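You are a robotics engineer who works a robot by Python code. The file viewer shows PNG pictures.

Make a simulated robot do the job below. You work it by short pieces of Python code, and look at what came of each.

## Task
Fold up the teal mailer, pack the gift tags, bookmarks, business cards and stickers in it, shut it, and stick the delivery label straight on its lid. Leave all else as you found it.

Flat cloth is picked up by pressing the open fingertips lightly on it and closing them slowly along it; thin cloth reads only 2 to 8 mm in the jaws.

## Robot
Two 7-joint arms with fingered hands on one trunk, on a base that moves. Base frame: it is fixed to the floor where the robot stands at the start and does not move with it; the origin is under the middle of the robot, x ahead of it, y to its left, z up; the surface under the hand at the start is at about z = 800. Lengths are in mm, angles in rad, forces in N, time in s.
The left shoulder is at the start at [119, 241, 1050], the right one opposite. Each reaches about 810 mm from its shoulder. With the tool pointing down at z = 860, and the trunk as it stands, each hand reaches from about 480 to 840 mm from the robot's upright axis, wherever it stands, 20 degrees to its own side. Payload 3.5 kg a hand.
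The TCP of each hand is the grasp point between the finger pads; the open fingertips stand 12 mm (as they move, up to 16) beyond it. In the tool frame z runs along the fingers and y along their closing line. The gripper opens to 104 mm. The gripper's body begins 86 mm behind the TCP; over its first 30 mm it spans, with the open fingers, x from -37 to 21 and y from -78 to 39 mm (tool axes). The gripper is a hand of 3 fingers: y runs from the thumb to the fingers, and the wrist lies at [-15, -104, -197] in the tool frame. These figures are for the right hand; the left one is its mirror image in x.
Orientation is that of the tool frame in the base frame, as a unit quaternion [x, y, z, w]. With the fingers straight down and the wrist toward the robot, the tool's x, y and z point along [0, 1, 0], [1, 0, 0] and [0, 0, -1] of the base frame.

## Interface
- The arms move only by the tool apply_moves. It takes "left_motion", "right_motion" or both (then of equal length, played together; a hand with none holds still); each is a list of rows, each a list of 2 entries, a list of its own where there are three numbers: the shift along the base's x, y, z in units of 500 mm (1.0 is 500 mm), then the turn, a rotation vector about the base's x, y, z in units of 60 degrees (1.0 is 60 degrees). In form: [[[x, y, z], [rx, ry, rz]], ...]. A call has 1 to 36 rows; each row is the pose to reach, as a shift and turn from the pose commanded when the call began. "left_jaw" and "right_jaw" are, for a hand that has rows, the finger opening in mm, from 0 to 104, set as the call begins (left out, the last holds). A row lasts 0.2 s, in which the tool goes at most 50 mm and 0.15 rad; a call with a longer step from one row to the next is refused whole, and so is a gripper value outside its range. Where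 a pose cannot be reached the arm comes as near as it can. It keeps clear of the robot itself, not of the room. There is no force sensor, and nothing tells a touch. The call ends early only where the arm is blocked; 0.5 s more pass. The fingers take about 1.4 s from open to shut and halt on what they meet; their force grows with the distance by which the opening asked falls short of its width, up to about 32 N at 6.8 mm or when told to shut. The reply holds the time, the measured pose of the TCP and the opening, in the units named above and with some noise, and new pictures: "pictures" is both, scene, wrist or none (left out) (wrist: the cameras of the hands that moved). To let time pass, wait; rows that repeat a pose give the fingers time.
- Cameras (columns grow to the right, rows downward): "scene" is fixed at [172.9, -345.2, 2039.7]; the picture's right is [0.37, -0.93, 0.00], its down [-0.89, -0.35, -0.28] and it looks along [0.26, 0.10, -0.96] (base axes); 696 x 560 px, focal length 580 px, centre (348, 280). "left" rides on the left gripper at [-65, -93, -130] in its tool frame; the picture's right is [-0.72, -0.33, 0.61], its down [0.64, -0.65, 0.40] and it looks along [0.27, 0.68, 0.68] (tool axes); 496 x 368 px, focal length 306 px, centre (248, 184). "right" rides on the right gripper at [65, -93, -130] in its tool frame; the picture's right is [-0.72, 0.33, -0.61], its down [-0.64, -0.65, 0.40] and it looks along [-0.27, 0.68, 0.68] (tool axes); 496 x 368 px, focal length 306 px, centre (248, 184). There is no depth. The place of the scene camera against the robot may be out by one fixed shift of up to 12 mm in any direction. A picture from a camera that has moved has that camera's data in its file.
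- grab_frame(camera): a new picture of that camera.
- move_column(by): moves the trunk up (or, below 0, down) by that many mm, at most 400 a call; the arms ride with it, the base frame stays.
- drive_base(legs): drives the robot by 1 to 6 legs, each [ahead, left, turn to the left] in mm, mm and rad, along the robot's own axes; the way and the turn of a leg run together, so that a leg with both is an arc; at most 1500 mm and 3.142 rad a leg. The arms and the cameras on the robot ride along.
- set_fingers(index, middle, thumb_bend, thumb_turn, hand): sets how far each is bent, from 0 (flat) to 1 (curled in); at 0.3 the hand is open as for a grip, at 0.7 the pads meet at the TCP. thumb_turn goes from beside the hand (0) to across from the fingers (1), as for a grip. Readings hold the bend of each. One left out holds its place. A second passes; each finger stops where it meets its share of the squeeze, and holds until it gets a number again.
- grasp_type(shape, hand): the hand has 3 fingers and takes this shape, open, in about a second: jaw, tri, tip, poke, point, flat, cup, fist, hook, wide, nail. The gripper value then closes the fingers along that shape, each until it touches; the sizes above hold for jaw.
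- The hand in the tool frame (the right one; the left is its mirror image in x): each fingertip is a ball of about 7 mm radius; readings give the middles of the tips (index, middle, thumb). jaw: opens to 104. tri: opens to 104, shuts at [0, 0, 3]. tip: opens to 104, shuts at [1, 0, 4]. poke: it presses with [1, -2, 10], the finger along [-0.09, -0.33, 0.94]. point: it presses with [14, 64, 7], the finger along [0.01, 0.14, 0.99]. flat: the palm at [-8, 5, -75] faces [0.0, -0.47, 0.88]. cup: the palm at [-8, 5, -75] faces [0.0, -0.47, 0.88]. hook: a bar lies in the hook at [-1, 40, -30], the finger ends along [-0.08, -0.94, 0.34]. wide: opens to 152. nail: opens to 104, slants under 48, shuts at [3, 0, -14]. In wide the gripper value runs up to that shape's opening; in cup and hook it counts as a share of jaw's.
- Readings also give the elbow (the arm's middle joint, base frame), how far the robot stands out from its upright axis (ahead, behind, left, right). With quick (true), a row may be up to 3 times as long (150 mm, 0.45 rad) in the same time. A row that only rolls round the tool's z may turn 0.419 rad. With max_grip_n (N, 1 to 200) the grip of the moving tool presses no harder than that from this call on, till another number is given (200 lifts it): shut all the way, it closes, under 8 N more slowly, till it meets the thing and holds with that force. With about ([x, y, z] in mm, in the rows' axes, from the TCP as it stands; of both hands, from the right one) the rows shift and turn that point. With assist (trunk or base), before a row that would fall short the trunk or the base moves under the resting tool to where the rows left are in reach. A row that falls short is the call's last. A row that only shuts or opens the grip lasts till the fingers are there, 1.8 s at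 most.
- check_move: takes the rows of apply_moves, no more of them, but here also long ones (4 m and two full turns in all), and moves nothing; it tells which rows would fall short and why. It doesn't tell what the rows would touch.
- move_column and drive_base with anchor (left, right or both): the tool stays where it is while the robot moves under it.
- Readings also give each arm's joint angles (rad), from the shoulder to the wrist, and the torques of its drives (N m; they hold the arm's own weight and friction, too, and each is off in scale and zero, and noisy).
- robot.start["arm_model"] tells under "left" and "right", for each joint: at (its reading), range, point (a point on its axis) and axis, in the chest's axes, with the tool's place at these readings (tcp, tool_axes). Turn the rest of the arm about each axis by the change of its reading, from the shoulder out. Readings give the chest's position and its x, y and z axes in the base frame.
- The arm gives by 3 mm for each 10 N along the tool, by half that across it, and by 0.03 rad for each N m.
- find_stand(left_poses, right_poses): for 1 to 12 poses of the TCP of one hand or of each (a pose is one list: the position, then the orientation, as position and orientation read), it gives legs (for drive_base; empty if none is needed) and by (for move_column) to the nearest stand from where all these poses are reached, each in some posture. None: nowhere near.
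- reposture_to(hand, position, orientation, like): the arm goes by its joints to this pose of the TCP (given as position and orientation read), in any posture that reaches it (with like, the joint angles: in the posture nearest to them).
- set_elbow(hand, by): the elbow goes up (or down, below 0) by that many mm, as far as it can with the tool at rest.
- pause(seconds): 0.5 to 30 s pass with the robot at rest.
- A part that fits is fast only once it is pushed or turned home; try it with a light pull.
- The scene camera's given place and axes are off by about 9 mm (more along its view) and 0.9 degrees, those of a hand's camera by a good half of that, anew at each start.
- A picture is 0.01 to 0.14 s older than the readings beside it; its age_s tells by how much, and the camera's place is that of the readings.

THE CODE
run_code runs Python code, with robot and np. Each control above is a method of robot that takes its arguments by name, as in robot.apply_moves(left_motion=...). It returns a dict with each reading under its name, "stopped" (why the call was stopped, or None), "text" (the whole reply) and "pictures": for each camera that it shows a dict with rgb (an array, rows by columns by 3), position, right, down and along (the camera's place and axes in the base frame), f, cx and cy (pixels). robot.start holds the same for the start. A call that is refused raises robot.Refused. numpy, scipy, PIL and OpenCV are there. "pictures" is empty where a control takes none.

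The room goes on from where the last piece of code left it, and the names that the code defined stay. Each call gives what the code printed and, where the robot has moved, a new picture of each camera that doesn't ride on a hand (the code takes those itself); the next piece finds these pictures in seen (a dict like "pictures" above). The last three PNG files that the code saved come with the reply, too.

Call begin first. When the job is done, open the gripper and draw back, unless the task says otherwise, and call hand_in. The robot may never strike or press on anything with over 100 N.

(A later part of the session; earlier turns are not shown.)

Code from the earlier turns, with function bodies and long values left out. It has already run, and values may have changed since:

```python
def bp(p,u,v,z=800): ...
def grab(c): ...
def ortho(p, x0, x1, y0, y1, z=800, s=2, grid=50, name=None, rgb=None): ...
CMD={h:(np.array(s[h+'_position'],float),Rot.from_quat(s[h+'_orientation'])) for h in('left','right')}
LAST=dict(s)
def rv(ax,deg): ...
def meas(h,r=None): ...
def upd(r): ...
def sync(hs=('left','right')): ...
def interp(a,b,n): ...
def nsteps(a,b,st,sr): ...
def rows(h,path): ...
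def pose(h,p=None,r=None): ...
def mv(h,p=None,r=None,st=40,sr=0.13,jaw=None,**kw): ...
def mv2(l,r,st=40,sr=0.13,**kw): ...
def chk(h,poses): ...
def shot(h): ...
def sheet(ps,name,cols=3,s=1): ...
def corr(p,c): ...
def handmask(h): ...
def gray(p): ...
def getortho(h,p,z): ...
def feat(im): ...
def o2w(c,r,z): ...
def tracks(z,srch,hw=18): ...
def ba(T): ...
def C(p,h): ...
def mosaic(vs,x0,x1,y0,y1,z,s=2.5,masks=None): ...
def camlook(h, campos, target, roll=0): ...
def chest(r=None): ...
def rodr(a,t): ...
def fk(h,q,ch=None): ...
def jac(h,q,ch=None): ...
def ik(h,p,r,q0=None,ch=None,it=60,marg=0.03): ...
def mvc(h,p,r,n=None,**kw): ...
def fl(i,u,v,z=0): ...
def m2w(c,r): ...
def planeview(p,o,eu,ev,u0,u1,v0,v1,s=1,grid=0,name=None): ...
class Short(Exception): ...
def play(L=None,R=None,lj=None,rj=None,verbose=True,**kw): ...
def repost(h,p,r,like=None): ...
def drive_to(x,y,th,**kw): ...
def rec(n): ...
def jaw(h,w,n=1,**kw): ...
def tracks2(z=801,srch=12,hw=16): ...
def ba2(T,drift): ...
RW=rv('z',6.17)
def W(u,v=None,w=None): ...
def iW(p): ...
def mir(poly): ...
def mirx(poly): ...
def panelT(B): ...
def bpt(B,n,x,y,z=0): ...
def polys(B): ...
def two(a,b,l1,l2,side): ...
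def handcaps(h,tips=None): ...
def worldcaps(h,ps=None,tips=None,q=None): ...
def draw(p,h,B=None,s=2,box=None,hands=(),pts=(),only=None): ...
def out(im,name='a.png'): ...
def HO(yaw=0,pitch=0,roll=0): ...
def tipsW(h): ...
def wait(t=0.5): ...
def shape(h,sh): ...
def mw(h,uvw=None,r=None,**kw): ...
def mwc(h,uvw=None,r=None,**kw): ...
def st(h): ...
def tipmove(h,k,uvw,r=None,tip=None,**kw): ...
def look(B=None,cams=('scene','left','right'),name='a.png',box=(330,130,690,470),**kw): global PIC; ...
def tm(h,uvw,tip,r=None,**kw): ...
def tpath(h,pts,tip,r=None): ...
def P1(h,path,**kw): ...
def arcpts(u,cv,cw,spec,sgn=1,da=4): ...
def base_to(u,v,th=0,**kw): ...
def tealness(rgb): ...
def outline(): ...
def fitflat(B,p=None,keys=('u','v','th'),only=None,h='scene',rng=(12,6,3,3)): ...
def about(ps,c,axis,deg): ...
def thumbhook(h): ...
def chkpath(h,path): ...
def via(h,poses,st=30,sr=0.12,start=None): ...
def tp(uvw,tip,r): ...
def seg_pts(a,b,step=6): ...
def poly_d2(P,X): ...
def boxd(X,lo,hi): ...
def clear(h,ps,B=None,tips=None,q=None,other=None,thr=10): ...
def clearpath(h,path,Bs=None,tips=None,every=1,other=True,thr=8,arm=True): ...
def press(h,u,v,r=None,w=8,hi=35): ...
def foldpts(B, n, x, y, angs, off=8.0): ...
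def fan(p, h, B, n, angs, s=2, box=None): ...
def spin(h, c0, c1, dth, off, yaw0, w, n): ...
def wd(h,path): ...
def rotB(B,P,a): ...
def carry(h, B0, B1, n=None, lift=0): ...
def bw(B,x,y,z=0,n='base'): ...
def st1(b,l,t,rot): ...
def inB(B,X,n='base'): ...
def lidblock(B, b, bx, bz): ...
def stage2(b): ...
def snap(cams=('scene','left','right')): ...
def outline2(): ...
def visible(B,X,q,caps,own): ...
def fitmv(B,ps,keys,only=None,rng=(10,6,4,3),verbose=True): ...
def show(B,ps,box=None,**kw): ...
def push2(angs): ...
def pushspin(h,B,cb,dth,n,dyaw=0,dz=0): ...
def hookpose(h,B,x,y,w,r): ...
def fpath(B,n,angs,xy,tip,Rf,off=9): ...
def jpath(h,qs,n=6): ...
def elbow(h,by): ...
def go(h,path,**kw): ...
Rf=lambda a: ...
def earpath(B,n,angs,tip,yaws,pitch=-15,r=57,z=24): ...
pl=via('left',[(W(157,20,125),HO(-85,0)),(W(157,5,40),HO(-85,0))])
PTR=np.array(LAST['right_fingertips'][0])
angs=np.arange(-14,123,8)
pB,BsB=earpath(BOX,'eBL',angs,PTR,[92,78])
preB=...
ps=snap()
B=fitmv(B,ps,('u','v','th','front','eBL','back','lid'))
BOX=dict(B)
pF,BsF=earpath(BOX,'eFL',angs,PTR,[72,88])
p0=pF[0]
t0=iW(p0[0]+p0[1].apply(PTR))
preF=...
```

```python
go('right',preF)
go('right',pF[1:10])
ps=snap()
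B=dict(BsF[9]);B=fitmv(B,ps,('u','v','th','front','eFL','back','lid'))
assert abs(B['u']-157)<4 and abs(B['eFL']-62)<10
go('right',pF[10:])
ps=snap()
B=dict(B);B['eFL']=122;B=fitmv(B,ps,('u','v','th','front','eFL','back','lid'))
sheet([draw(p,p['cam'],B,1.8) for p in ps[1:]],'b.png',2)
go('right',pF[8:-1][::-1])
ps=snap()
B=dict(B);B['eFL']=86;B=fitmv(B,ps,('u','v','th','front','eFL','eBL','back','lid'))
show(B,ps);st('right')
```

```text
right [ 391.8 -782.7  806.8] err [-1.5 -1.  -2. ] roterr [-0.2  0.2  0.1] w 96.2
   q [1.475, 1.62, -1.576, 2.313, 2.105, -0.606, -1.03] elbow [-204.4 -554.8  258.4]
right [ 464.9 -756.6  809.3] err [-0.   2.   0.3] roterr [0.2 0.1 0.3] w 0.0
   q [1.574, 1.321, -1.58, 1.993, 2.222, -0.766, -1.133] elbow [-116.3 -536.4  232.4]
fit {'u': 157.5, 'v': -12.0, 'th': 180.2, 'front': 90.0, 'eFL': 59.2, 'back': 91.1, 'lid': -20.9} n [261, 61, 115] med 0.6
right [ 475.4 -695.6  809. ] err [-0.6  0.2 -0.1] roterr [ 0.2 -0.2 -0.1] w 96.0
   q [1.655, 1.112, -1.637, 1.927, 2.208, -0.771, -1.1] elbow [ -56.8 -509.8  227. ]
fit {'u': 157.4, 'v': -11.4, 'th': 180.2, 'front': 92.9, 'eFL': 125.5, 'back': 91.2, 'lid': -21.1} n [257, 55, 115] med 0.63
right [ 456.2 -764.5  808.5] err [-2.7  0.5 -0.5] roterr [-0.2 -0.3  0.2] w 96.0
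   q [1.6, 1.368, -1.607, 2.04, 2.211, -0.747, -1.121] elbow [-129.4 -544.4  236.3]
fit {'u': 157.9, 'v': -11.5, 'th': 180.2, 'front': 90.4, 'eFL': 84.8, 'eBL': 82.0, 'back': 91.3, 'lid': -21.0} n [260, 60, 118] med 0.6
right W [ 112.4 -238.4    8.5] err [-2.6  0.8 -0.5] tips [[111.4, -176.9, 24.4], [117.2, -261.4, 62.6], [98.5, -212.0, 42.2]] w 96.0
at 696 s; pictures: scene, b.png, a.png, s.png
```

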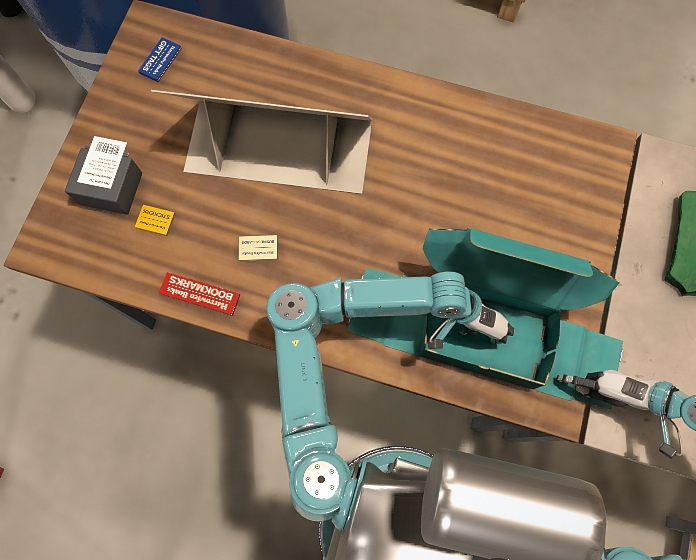

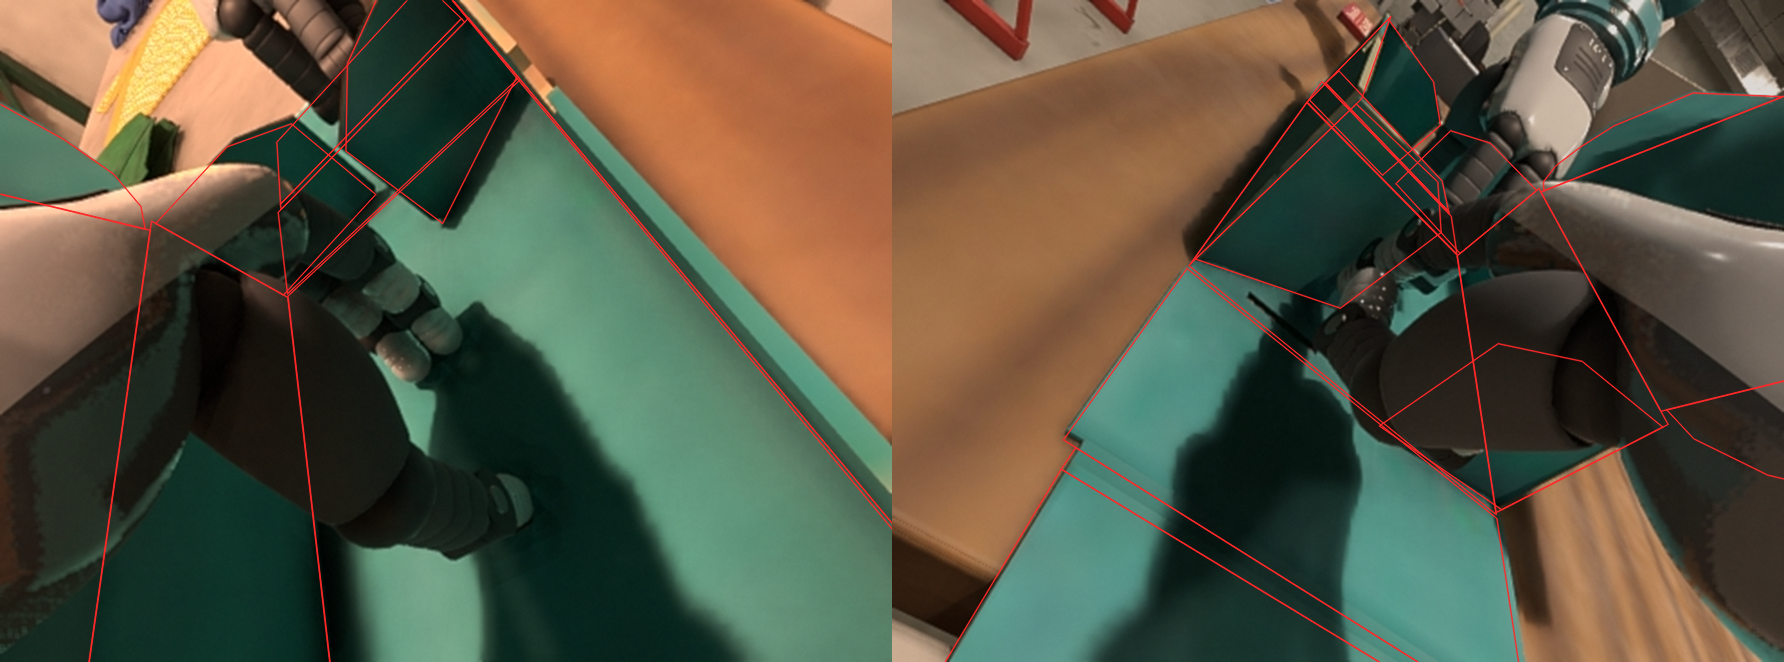

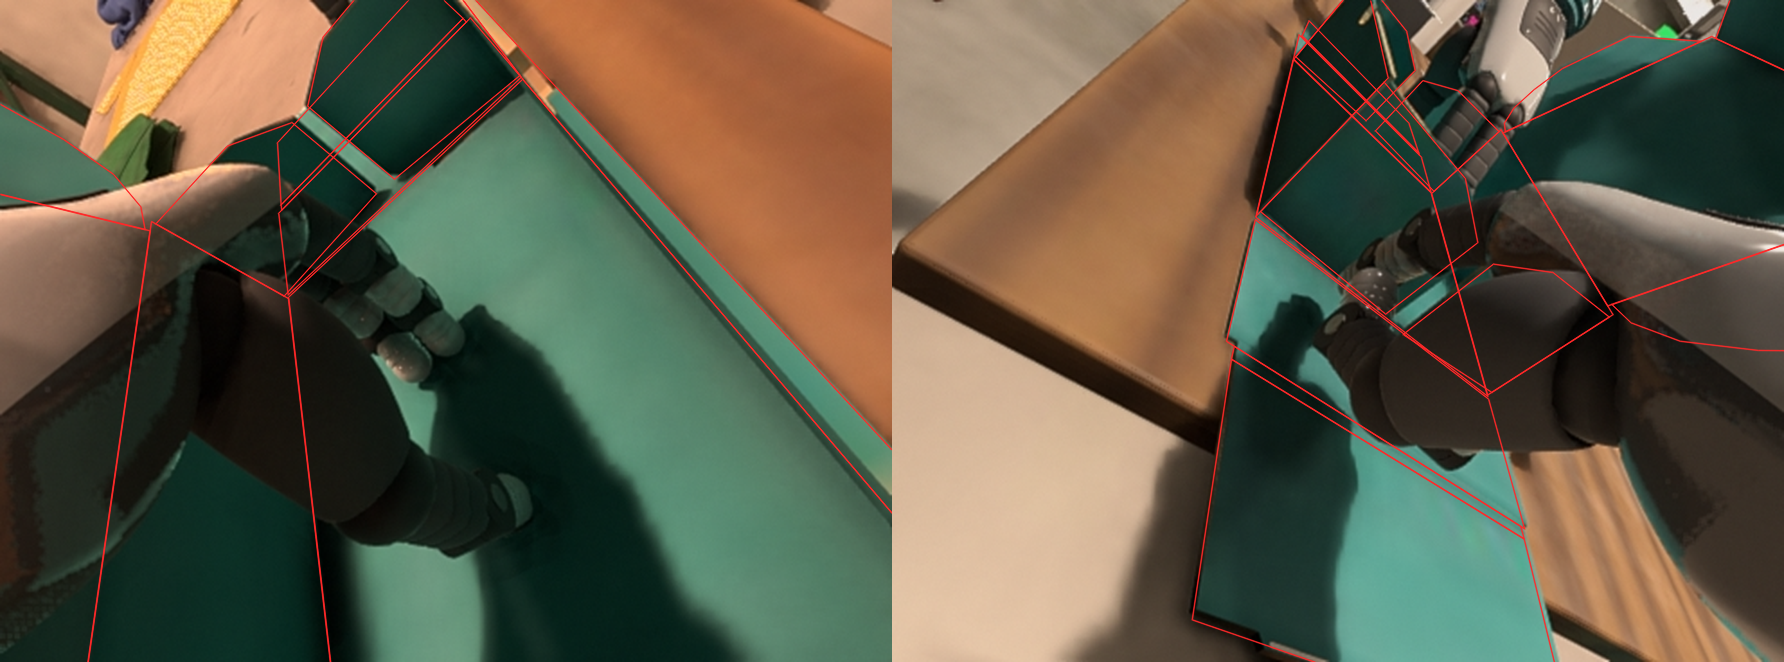

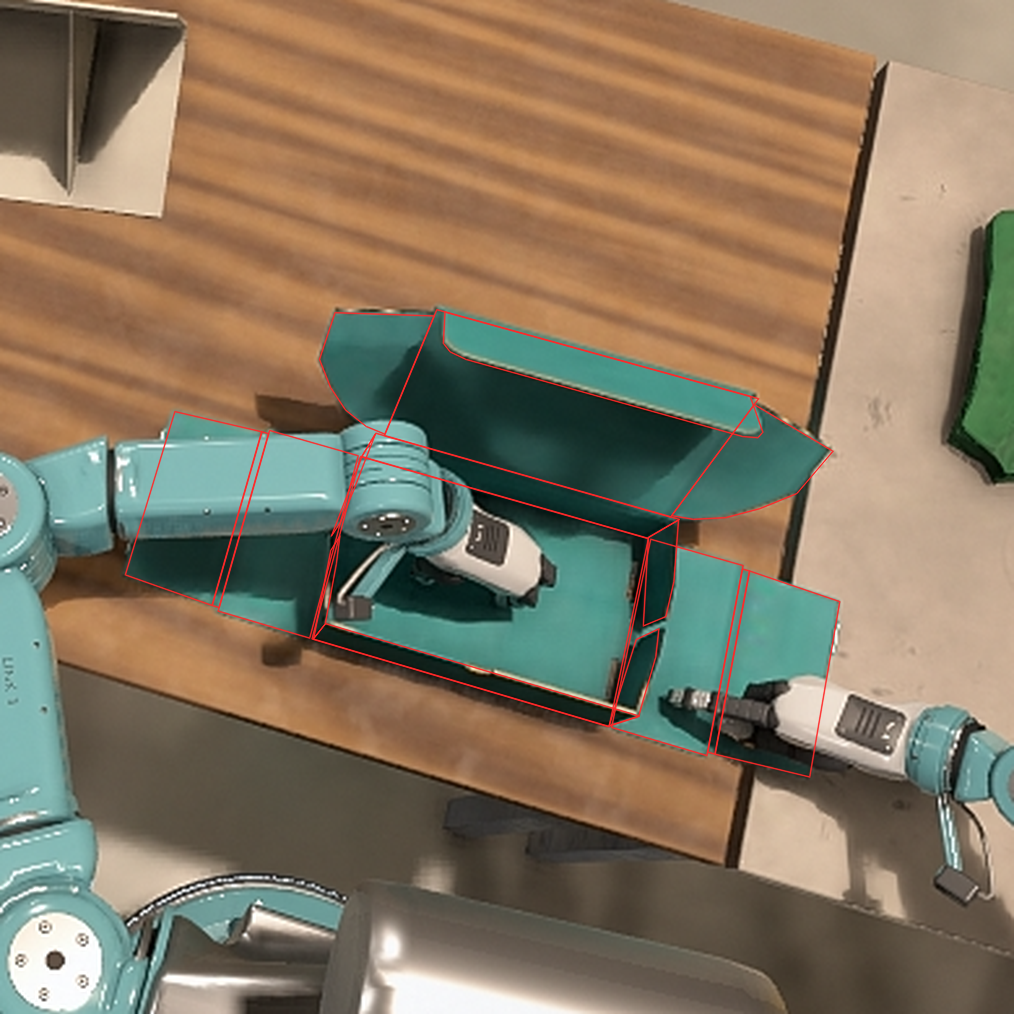

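```python
BOX=dict(B);BOX['eFR']=85.5;BOX['eBR']=84.2
go('right',via('right',[(W(120,-300,70),HO(82,-15))]))
c=iW(CMD['left'][0]); mw('left',[c[0],c[1],35],st=12,verbose=False)
mw('left',[157,-11,35],verbose=False);jaw('left',80)
for roll in (20,-20):
    r=HO(-87,0,roll); print(roll,RW.inv().apply(r.apply([0,0,-100])), RW.inv().apply(r.apply(np.array(LAST['left_fingertips']))).round(1))
```

```text
right [ 468.1 -826.7  871.2] err [-2.2 -1.7  1.2] roterr [-0.1 -0.3  0.1] w 96.0
   q [1.676, 1.456, -1.48, 1.899, 2.37, -1.079, -1.243] elbow [-151.9 -546.1  252. ]
20 [-34.2  -1.8  94. ] [[ -1.9 -46.4  -5.4]
 [ 14.4 -44.7  -1. ]
 [ -1.7  47.8  -2.7]]
-20 [34.2  1.8 94. ] [[ -4.3 -46.5  -1.4]
 [ 11.  -44.9  -8.6]
 [ -3.6  47.7  -2.6]]
at 700 s; pictures: scene
```

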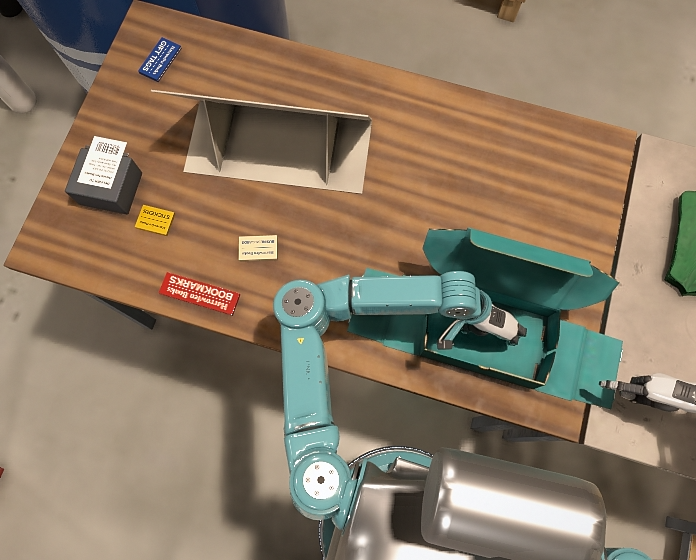

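```python
r=HO(-87.3,0,-18)
u0=BOX['u']-81+1.25+7+4
p1=via('left',[(W(125,-11,24),r),(W(u0+6,-11,24),r)],st=15)
clearpath('left',p1,BOX)
p2=via('left',[(W(u0-(BOX['u']-45),-11,24),r)],st=8,start=p1[-1])
Bs=[dict(BOX,u=min(BOX['u'],iW(p[0])[0]-u0+BOX['u'])) for p in p2]
clearpath('left',p2,Bs);print(wd('left',p1+p2),chkpath('left',p1+p2))
```

```text
left clear: {'f0tip-front': (5.2, 4), 'f1tip-base': (6.0, 2), 'thtip-front': (6.7, 4)}
left clear: {'f0tip-front': (-0.8, 0), 'thtip-front': (0.7, 0), 'f1tip-base': (6.0, 0), 'th-front': (6.4, 0)}
(298, 434) True
at 700 s; pictures: scene
```

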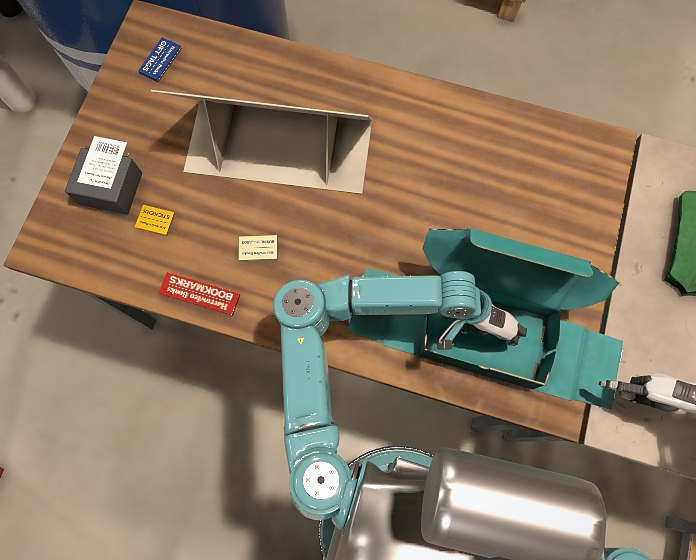

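```python
go('left',p1);go('left',p2[:8])
ps=snap();B=fitmv(Bs[7],ps,('u','v','th','front','back','lid'))
assert abs(B['u']-Bs[7]['u'])<6 and abs(B['th']-180)<3
go('left',p2[8:])
ps=snap();B=fitmv(dict(B,u=45),ps,('u','v','th','front','back','lid','eFL','eBL'));show(B,ps)
```

```text
left [ 412.3 -539.5  823.4] err [-2.3  0.8 -0.6] roterr [ 0.1  0.  -0.2] w 81.6
   q [1.543, 0.51, -1.375, 1.805, 1.784, -1.124, -0.246] elbow [ 51.2 353.9 184.4]
left [ 351.1 -545.1  824.7] err [-0.4  2.   0.7] roterr [ 0.1 -0.1 -0.2] w 80.8
   q [1.522, 0.571, -1.398, 2.065, 1.669, -1.065, -0.033] elbow [ 41.7 371.6 185.4]
fit {'u': 98.4, 'v': -12.3, 'th': 179.5, 'front': 93.6, 'back': 91.9, 'lid': -21.9} n [265, 54, 205] med 0.54
left [ 294.9 -552.7  824.2] err [-1.5  0.4  0.2] roterr [ 0. -0. -0.] w 80.9
   q [1.515, 0.592, -1.443, 2.269, 1.532, -1.019, 0.178] elbow [ 39.  375.1 179.3]
fit {'u': 42.6, 'v': -13.1, 'th': 179.6, 'front': 93.0, 'back': 91.8, 'lid': -21.9, 'eFL': 84.4, 'eBL': 82.5} n [266, 52, 185] med 0.63
at 705 s; pictures: scene, a.png, s.png
```

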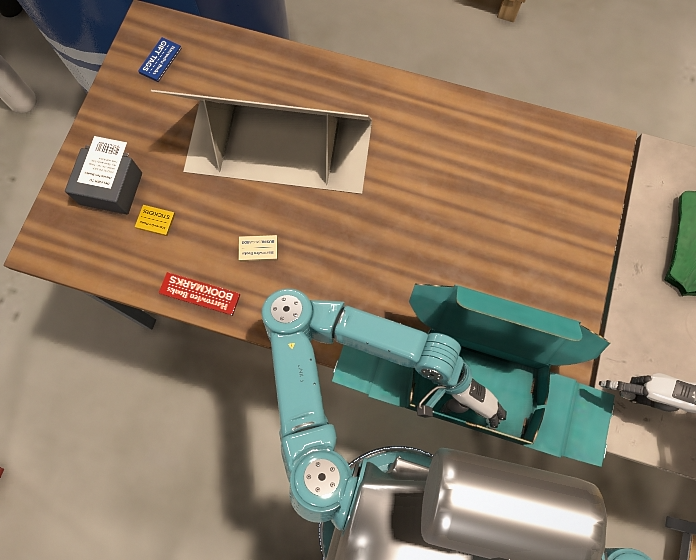

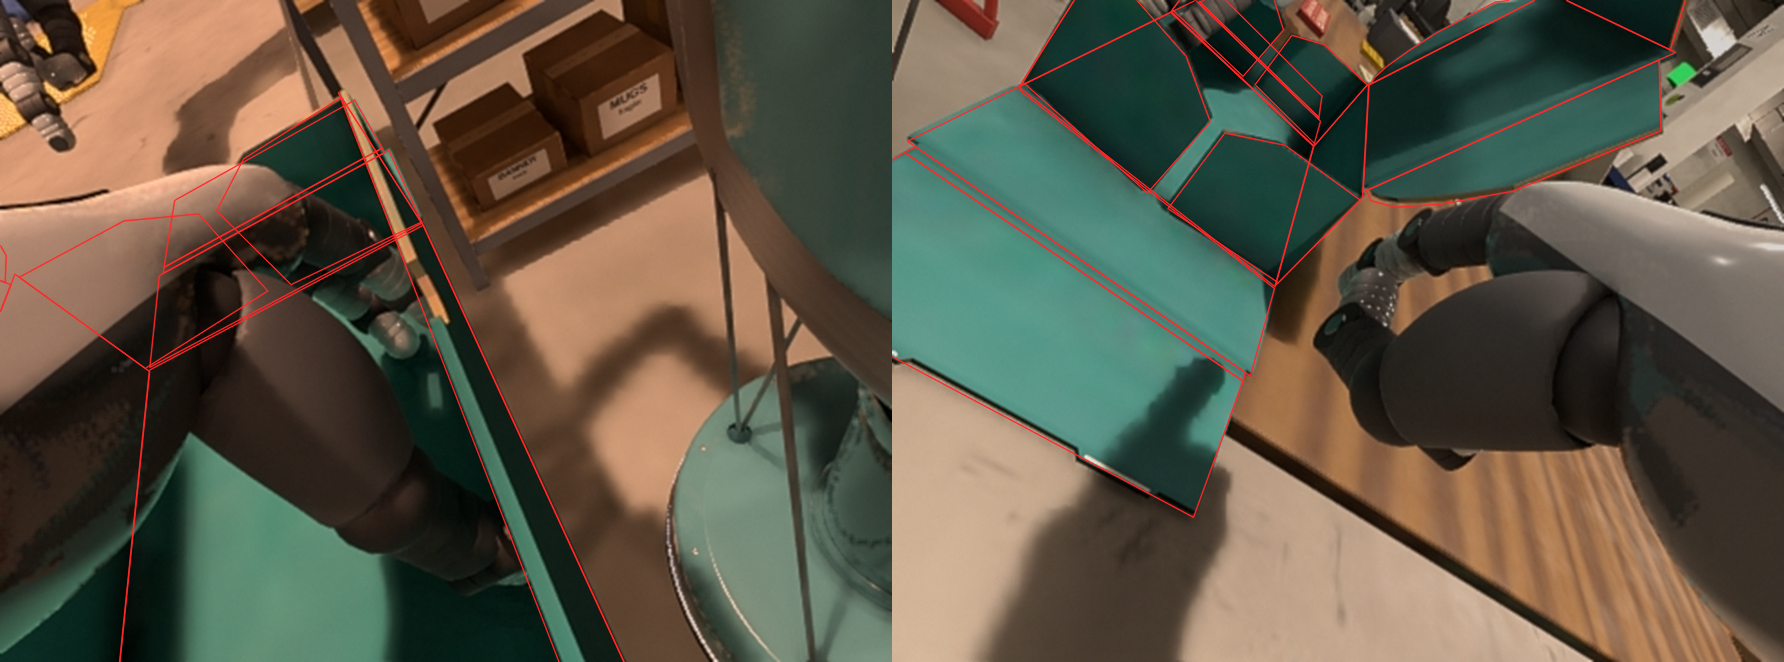

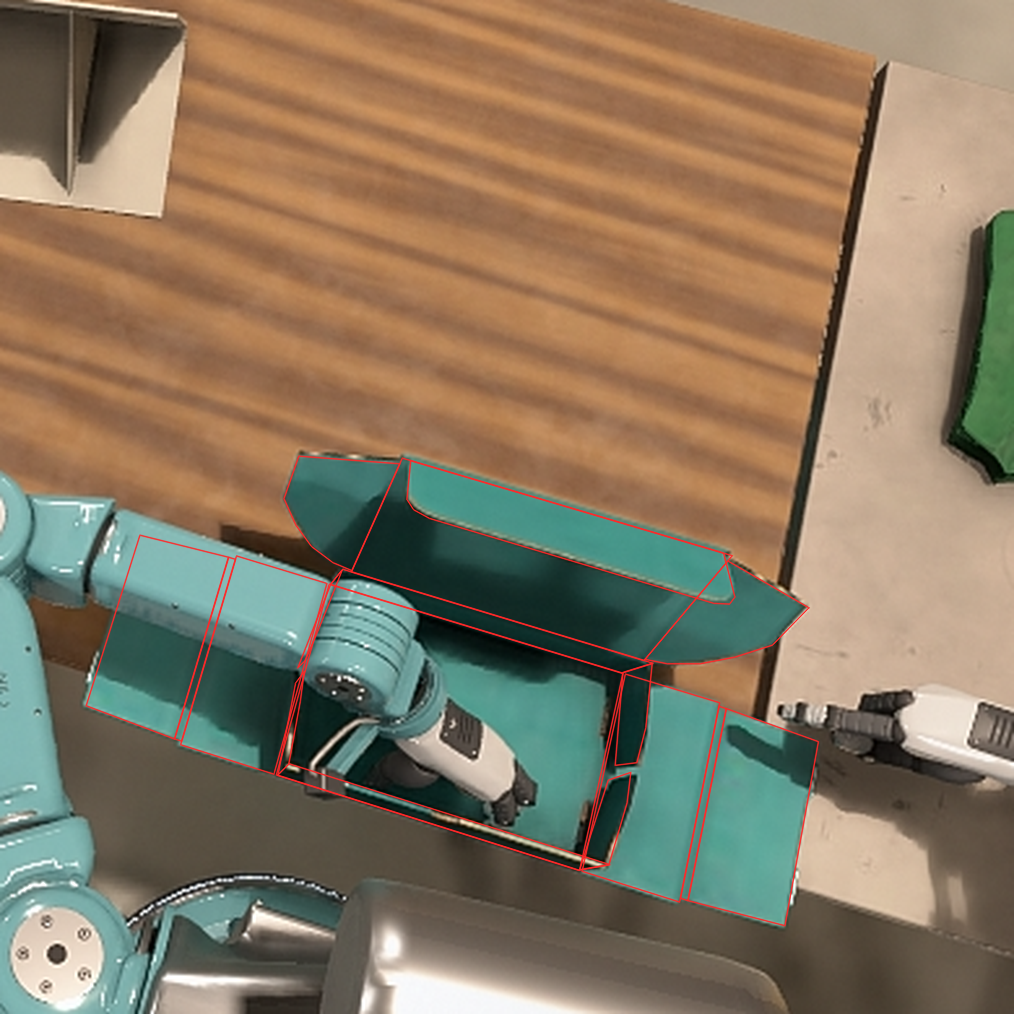

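```python
BOX=dict(B)
go('left',via('left',[(W(10,-11,30),CMD['left'][1]),(W(50,0,38),HO(-85,0))],st=15));jaw('left',40)
go('right',via('right',[(W(40,-330,130),HO(70,-10))]))
base_to(-440,-10,anchor='both');sync()
shape('right','jaw');jaw('right',40)
press('left',55,35,HO(-85,0),w=7)
ps=snap();B=fitmv(BOX,ps,('u','v','th','front','back','lid','eFL','eBL'));show(B,ps)
print(clear('left',meas('left'),B,thr=25))
```

```text
left [ 369.2 -534.2  838.9] err [0.7 0.  0.9] roterr [-0.2 -0.  -0. ] w 80.8
   q [1.616, 0.628, -1.438, 2.26, 1.342, -1.042, 0.15] elbow [ 40.8 385.  210.6]
right [ 392.8 -867.6  930.4] err [-1.2 -4.2  0.4] roterr [ 0.1  0.  -0. ] w 96.0
   q [1.775, 1.815, -1.333, 2.213, 2.311, -1.145, -0.913] elbow [-259.6 -551.5  269.3]
drive None [-115.6, -598.0, 0.111] [543.0, 240.0, 434.0, 598.0]
base W [-438.2  -11.4    0. ] 0.18983152595213765
left W [54.8 34.5 15. ] err [-0.2 -0.5  8. ] tips [[51.5, 8.4, 11.6], [67.9, 7.9, 10.9], [53.2, 63.7, 12.1]] w 39.7
fit {'u': 41.8, 'v': -12.7, 'th': 179.4, 'front': 90.3, 'back': 91.1, 'lid': -21.2, 'eFL': 84.7, 'eBL': 82.9} n [262, 69, 180] med 0.62
{('f0tip', 'table'): 4.1, ('f0tip', 'base'): 1.8, ('f1tip', 'table'): 3.4, ('f1tip', 'base'): 1.2, ('thtip', 'table'): 4.6, ('thtip', 'base'): 2.3}
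at 718 s; pictures: scene, a.png, s.png
```

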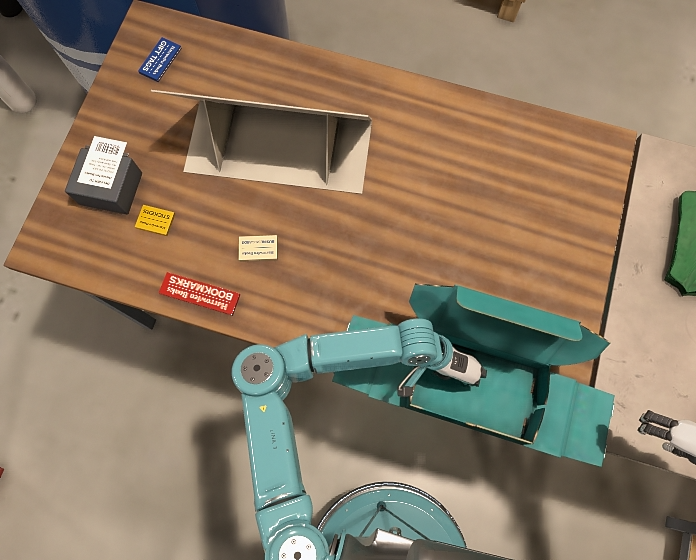

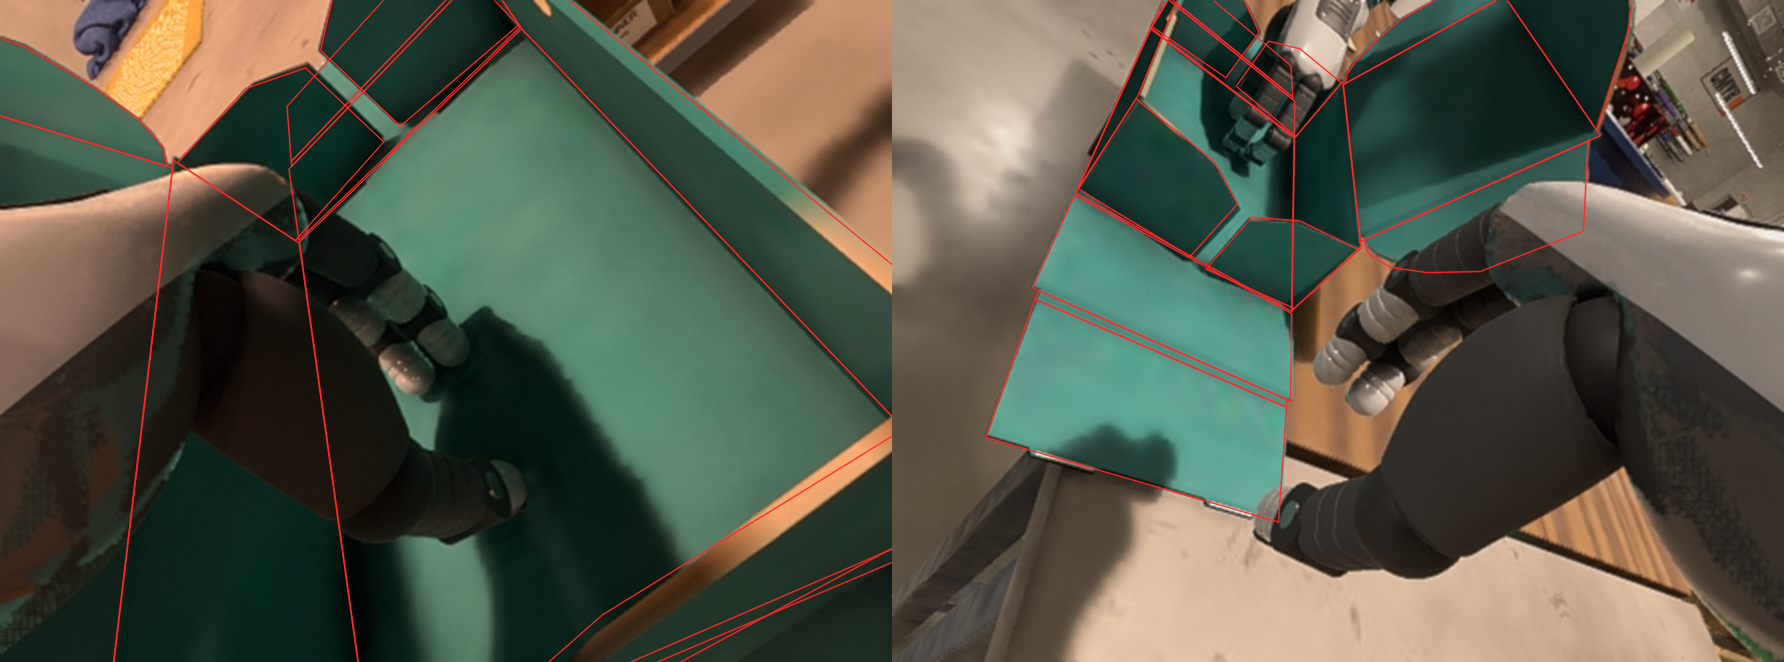

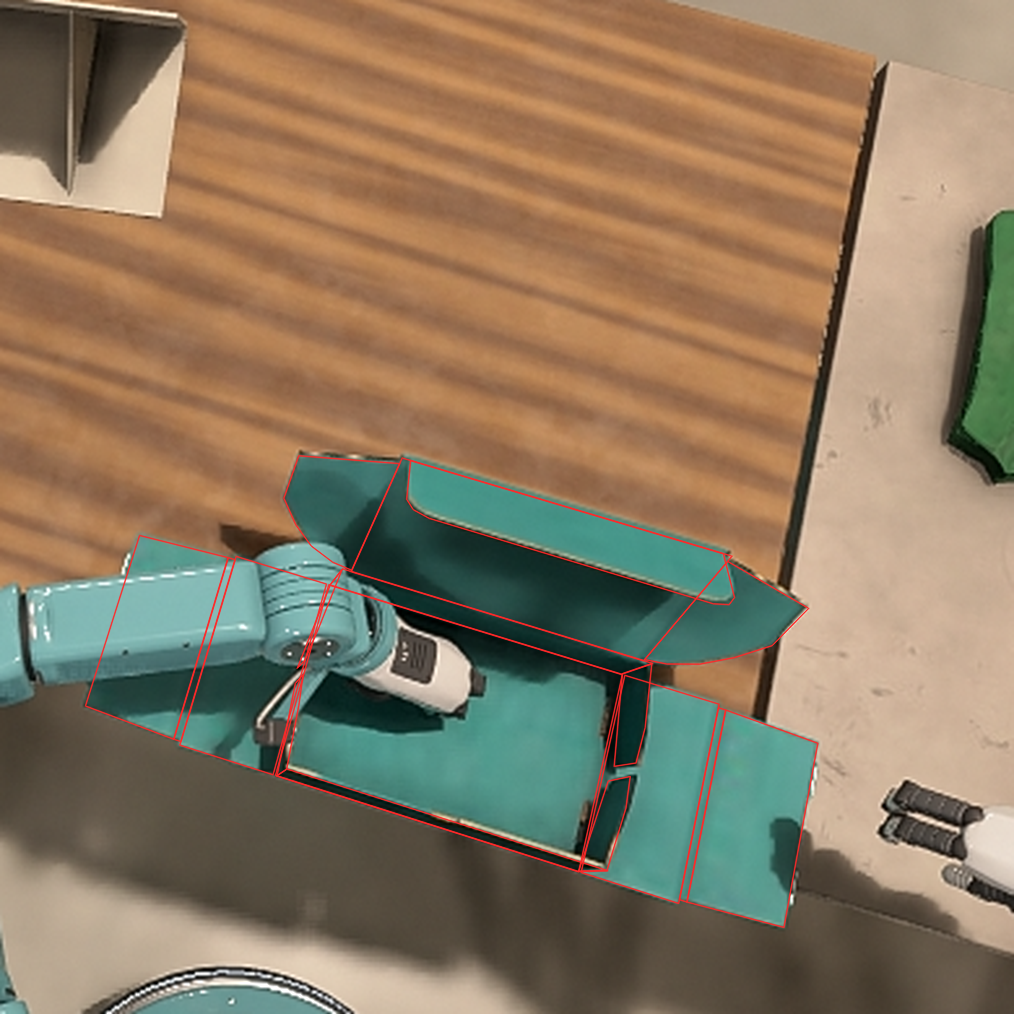

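```python
BOX=dict(B)
shape('right','flat');wait(1.0);print(LAST['right_fingertips'],LAST.get('right_finger bends'))
print([k for k in LAST if k.startswith('right')])
p=ps[2];q=C(p,'right')
for px in [(1060,470),(1200,520)]:
    print(iW(bp(q,(px[0]-892)/1.8,px[1]/1.8,800)))
p=ps[0];q=C(p,'scene')
for px in [(612,452),(690,474),(300,355),(200,325)]: print(iW(bp(q,*px,800)))
```

```text
[[11.1, 96.7, -24.6], [-10.6, 107.6, -21.7], [41.2, 56.2, -46.0]] None
['right_position', 'right_orientation', 'right_grip_width', 'right_shape', 'right_bend', 'right_fingertips', 'right_joint angles', 'right_joint torques', 'right_elbow', "right joints allow a turn about the tool's z of", 'right hand out of reach, approached as far as the arm can']
[  -3.2 -302.5    0. ]
[  66.5 -308.6    0. ]
[  -0.5 -314.5    0. ]
[   2.8 -473.     0. ]
[  3.7 357.4   0. ]
[  2.9 584.9   0. ]
at 720 s; pictures: scene
```

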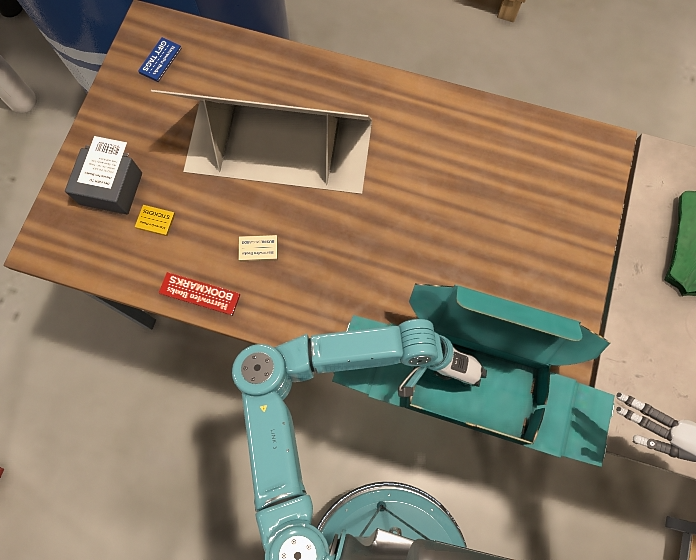

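```python
def setside(B,s,o,phi):
    B=dict(B);B['o'+s]=o;B['s'+s]=phi/2;B['i'+s]=phi/2;return B
def flappath(B,s,states,tip,Rf,x,off=8.5):
    sy=1 if s=='L' else -1;o=[];Bs=[]
    for oo,phi,d in states:
        B2=setside(B,s,oo,phi);r_=Rf(oo,phi)
        o.append((bpt(B2,'i'+s,x(oo,phi) if callable(x) else x,sy*(210+d),-off)-r_.apply(tip),r_));Bs.append(B2)
    return o,Bs
FT=np.array(LAST['right_fingertips'][1])
S1=[(o,min(24,max(0,o*24/27)),54) for o in np.arange(-4,91,5.5)]+[(90,24,54)]+[(90,p,56) for p in np.arange(30,91,7.5)]
Rf=lambda o,phi:HO(75,-18)
pL,BsL=flappath(BOX,'L',S1,FT,Rf,lambda o,phi:np.interp(o,[10,60],[59,50]))
t0=iW(pL[0][0]+pL[0][1].apply(FT));print(t0)
r=pL[0][1]
pre=via('right',[tp([t0[0]-15,t0[1]-70,50],FT,r),tp([t0[0]-8,t0[1]-50,t0[2]],FT,r),tp([t0[0],t0[1]-20,t0[2]],FT,r),pL[0]],st=20)
clearpath('right',pre,BOX);clearpath('right',pL,BsL);print(wd('right',pre+pL),chkpath('right',pre),chkpath('right',pre[-3:]+pL))
```

```text
[ -19.8 -275.2  -16.6]
right clear: {'f1tip-iL': (1.6, 16), 'f0tip-iL': (5.3, 16)}
right clear: {'f1tip-iL': (-7.1, 0), 'f0tip-iL': (-0.4, 27), 'f0tip-front': (6.5, 27)}
(274, 439) True True
at 720 s; pictures: scene
```

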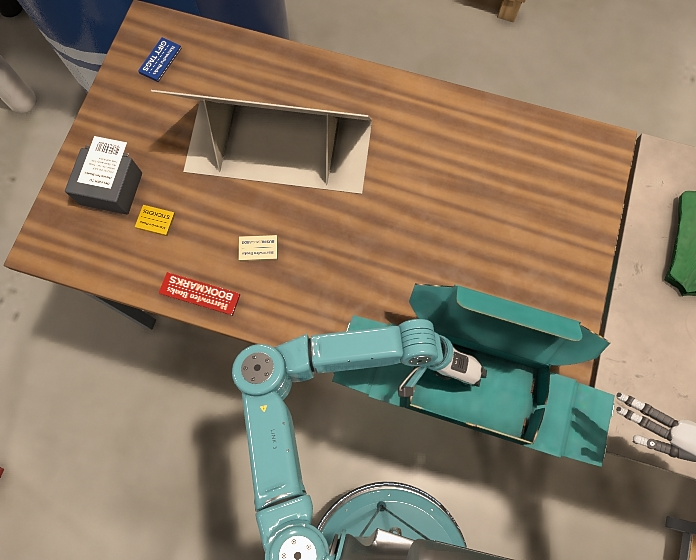

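```python
go('right',pre[:-2]);st('right')
go('right',pre[-2:]);st('right')
ps=snap();show(BOX,ps)
```

```text
right [ 301.2 -943.9  728.6] err [-2.2 -0.5 -0.9] roterr [-0.  0.  0.] w 0.0
   q [1.34, 1.599, -1.717, 1.679, 2.717, -0.958, -1.977] elbow [-311.1 -551.5  251.1]
right W [ -61.  -400.1  -71.4] err [-2.2 -0.3 -0.9] tips [[-49.8, -315.7, -18.1], [-26.1, -311.2, -20.2], [-90.6, -351.5, -10.3]] w 0.0
right [ 302.2 -905.7  728.3] err [-1.4  2.5 -1.2] roterr [-0.  0.  0.] w 0.0
   q [1.33, 1.58, -1.702, 1.792, 2.67, -0.838, -1.899] elbow [-304.  -549.   248.4]
right W [ -55.9 -362.2  -71.7] err [-1.1  2.6 -1.2] tips [[-44.7, -277.8, -18.4], [-20.7, -272.8, -20.3], [-85.5, -313.6, -10.6]] w 0.0
at 725 s; pictures: scene, a.png, s.png
```

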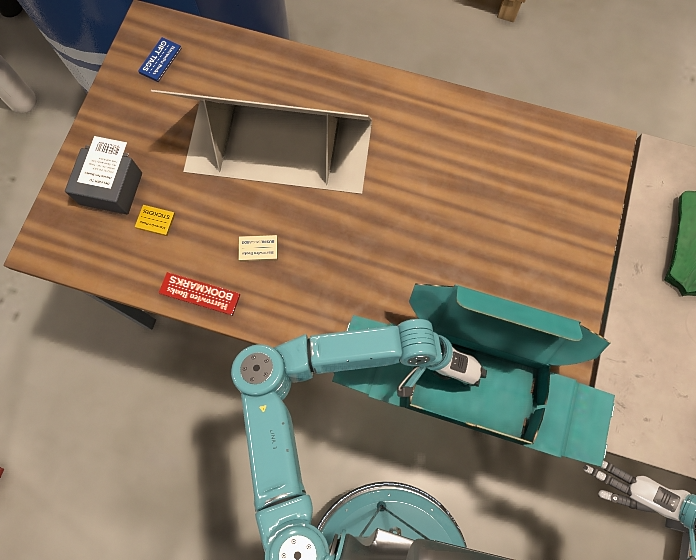

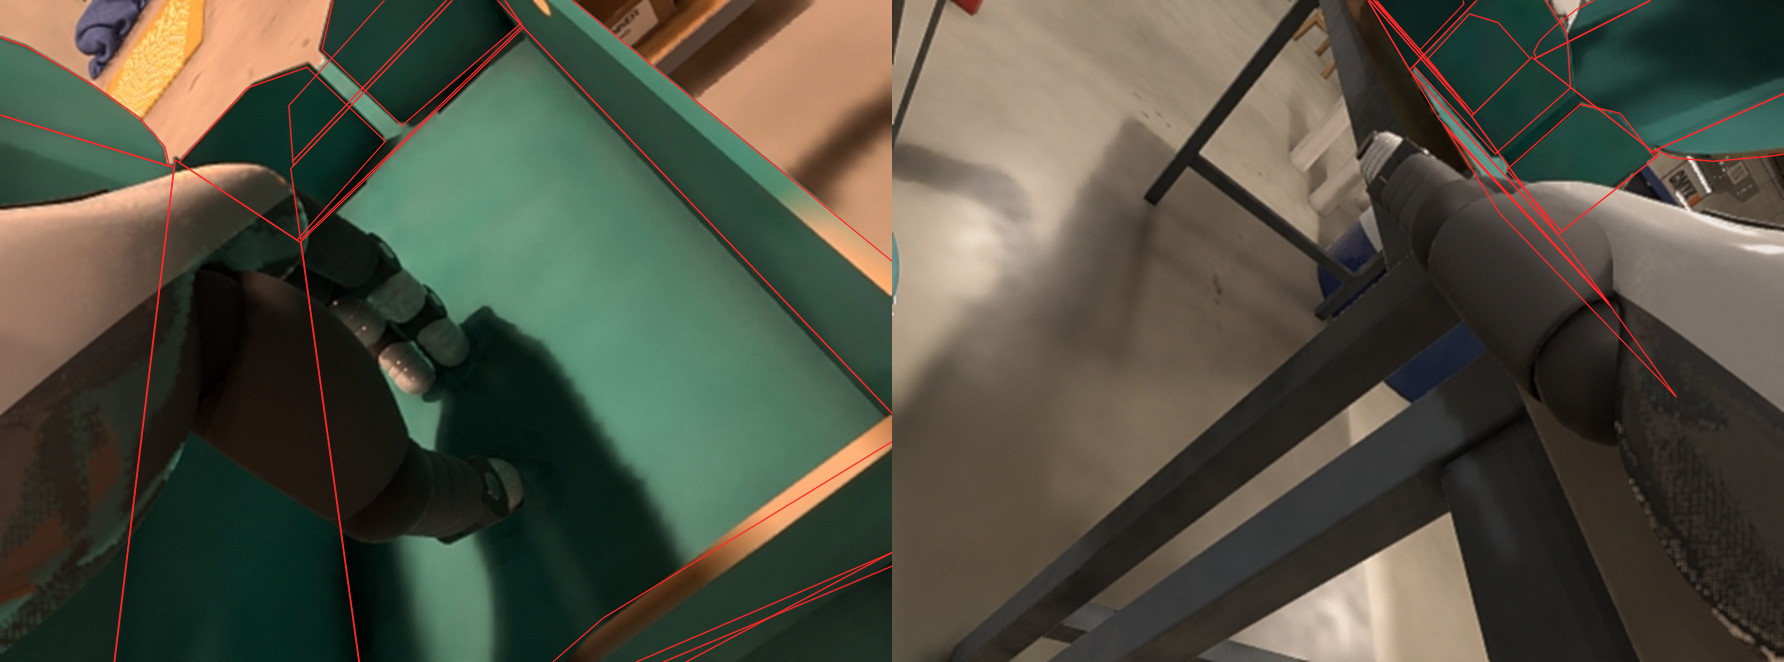

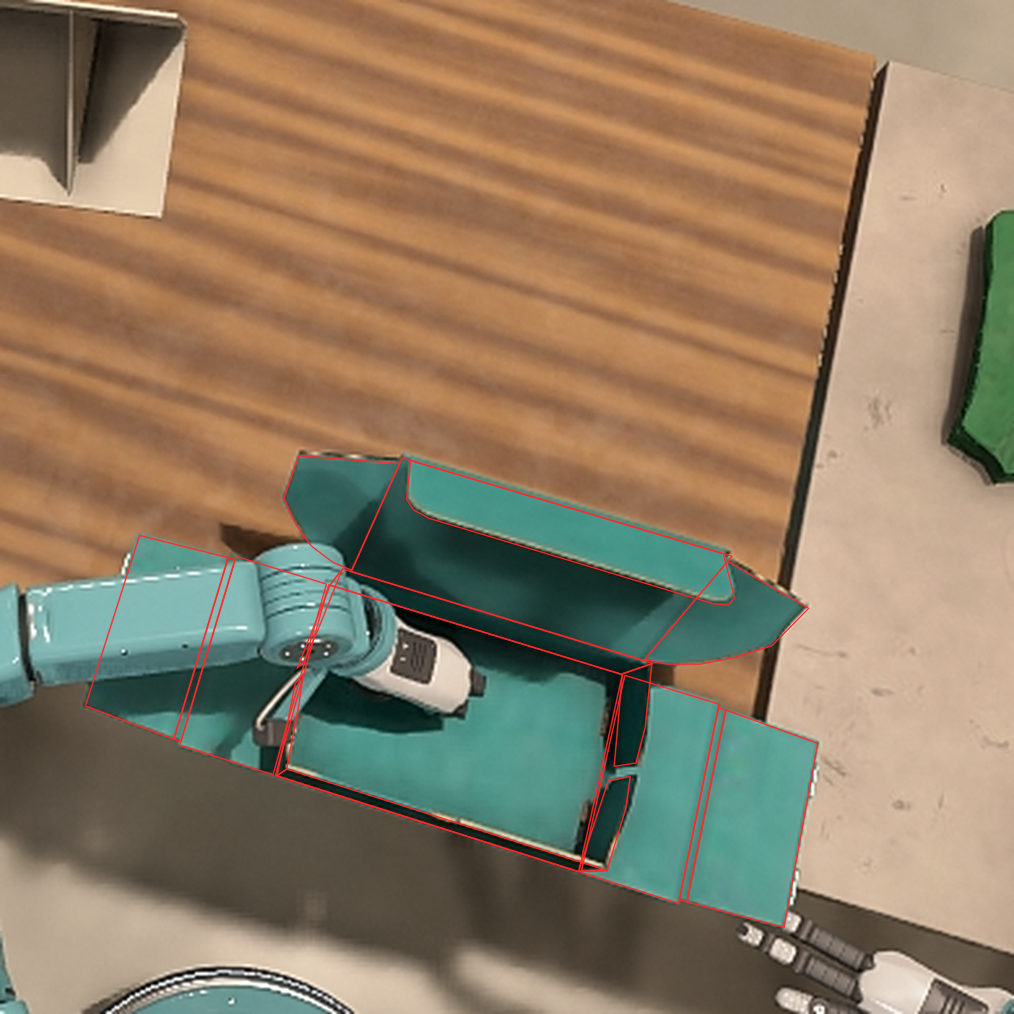

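```python
go('right',pL[1:10]);st('right')
ps=snap();B=fitmv(BsL[9],ps,('u','v','th','oL','sL','iL','front','back','lid'));show(B,ps);print(S1[9])
```

```text
right [ 303.1 -855.8  857.9] err [-1.7 -0.3  2. ] roterr [-0.1  0.   0. ] w 0.0
   q [1.497, 1.703, -1.445, 2.103, 2.447, -0.908, -1.333] elbow [-336.6 -550.2  271. ]
right W [ -49.6 -312.7   57.9] err [-1.7 -0.1  2. ] tips [[-38.5, -228.2, 111.0], [-14.5, -223.3, 109.4], [-79.2, -264.0, 118.9]] w 0.0
fit {'u': 42.0, 'v': -9.8, 'th': 179.3, 'oL': 50.2, 'sL': -2.6, 'iL': 13.7, 'front': 87.3, 'back': 86.2, 'lid': -22.3} n [268, 60, 145] med 0.66
(np.float64(45.5), 24, 54)
at 727 s; pictures: scene, a.png, s.png
```

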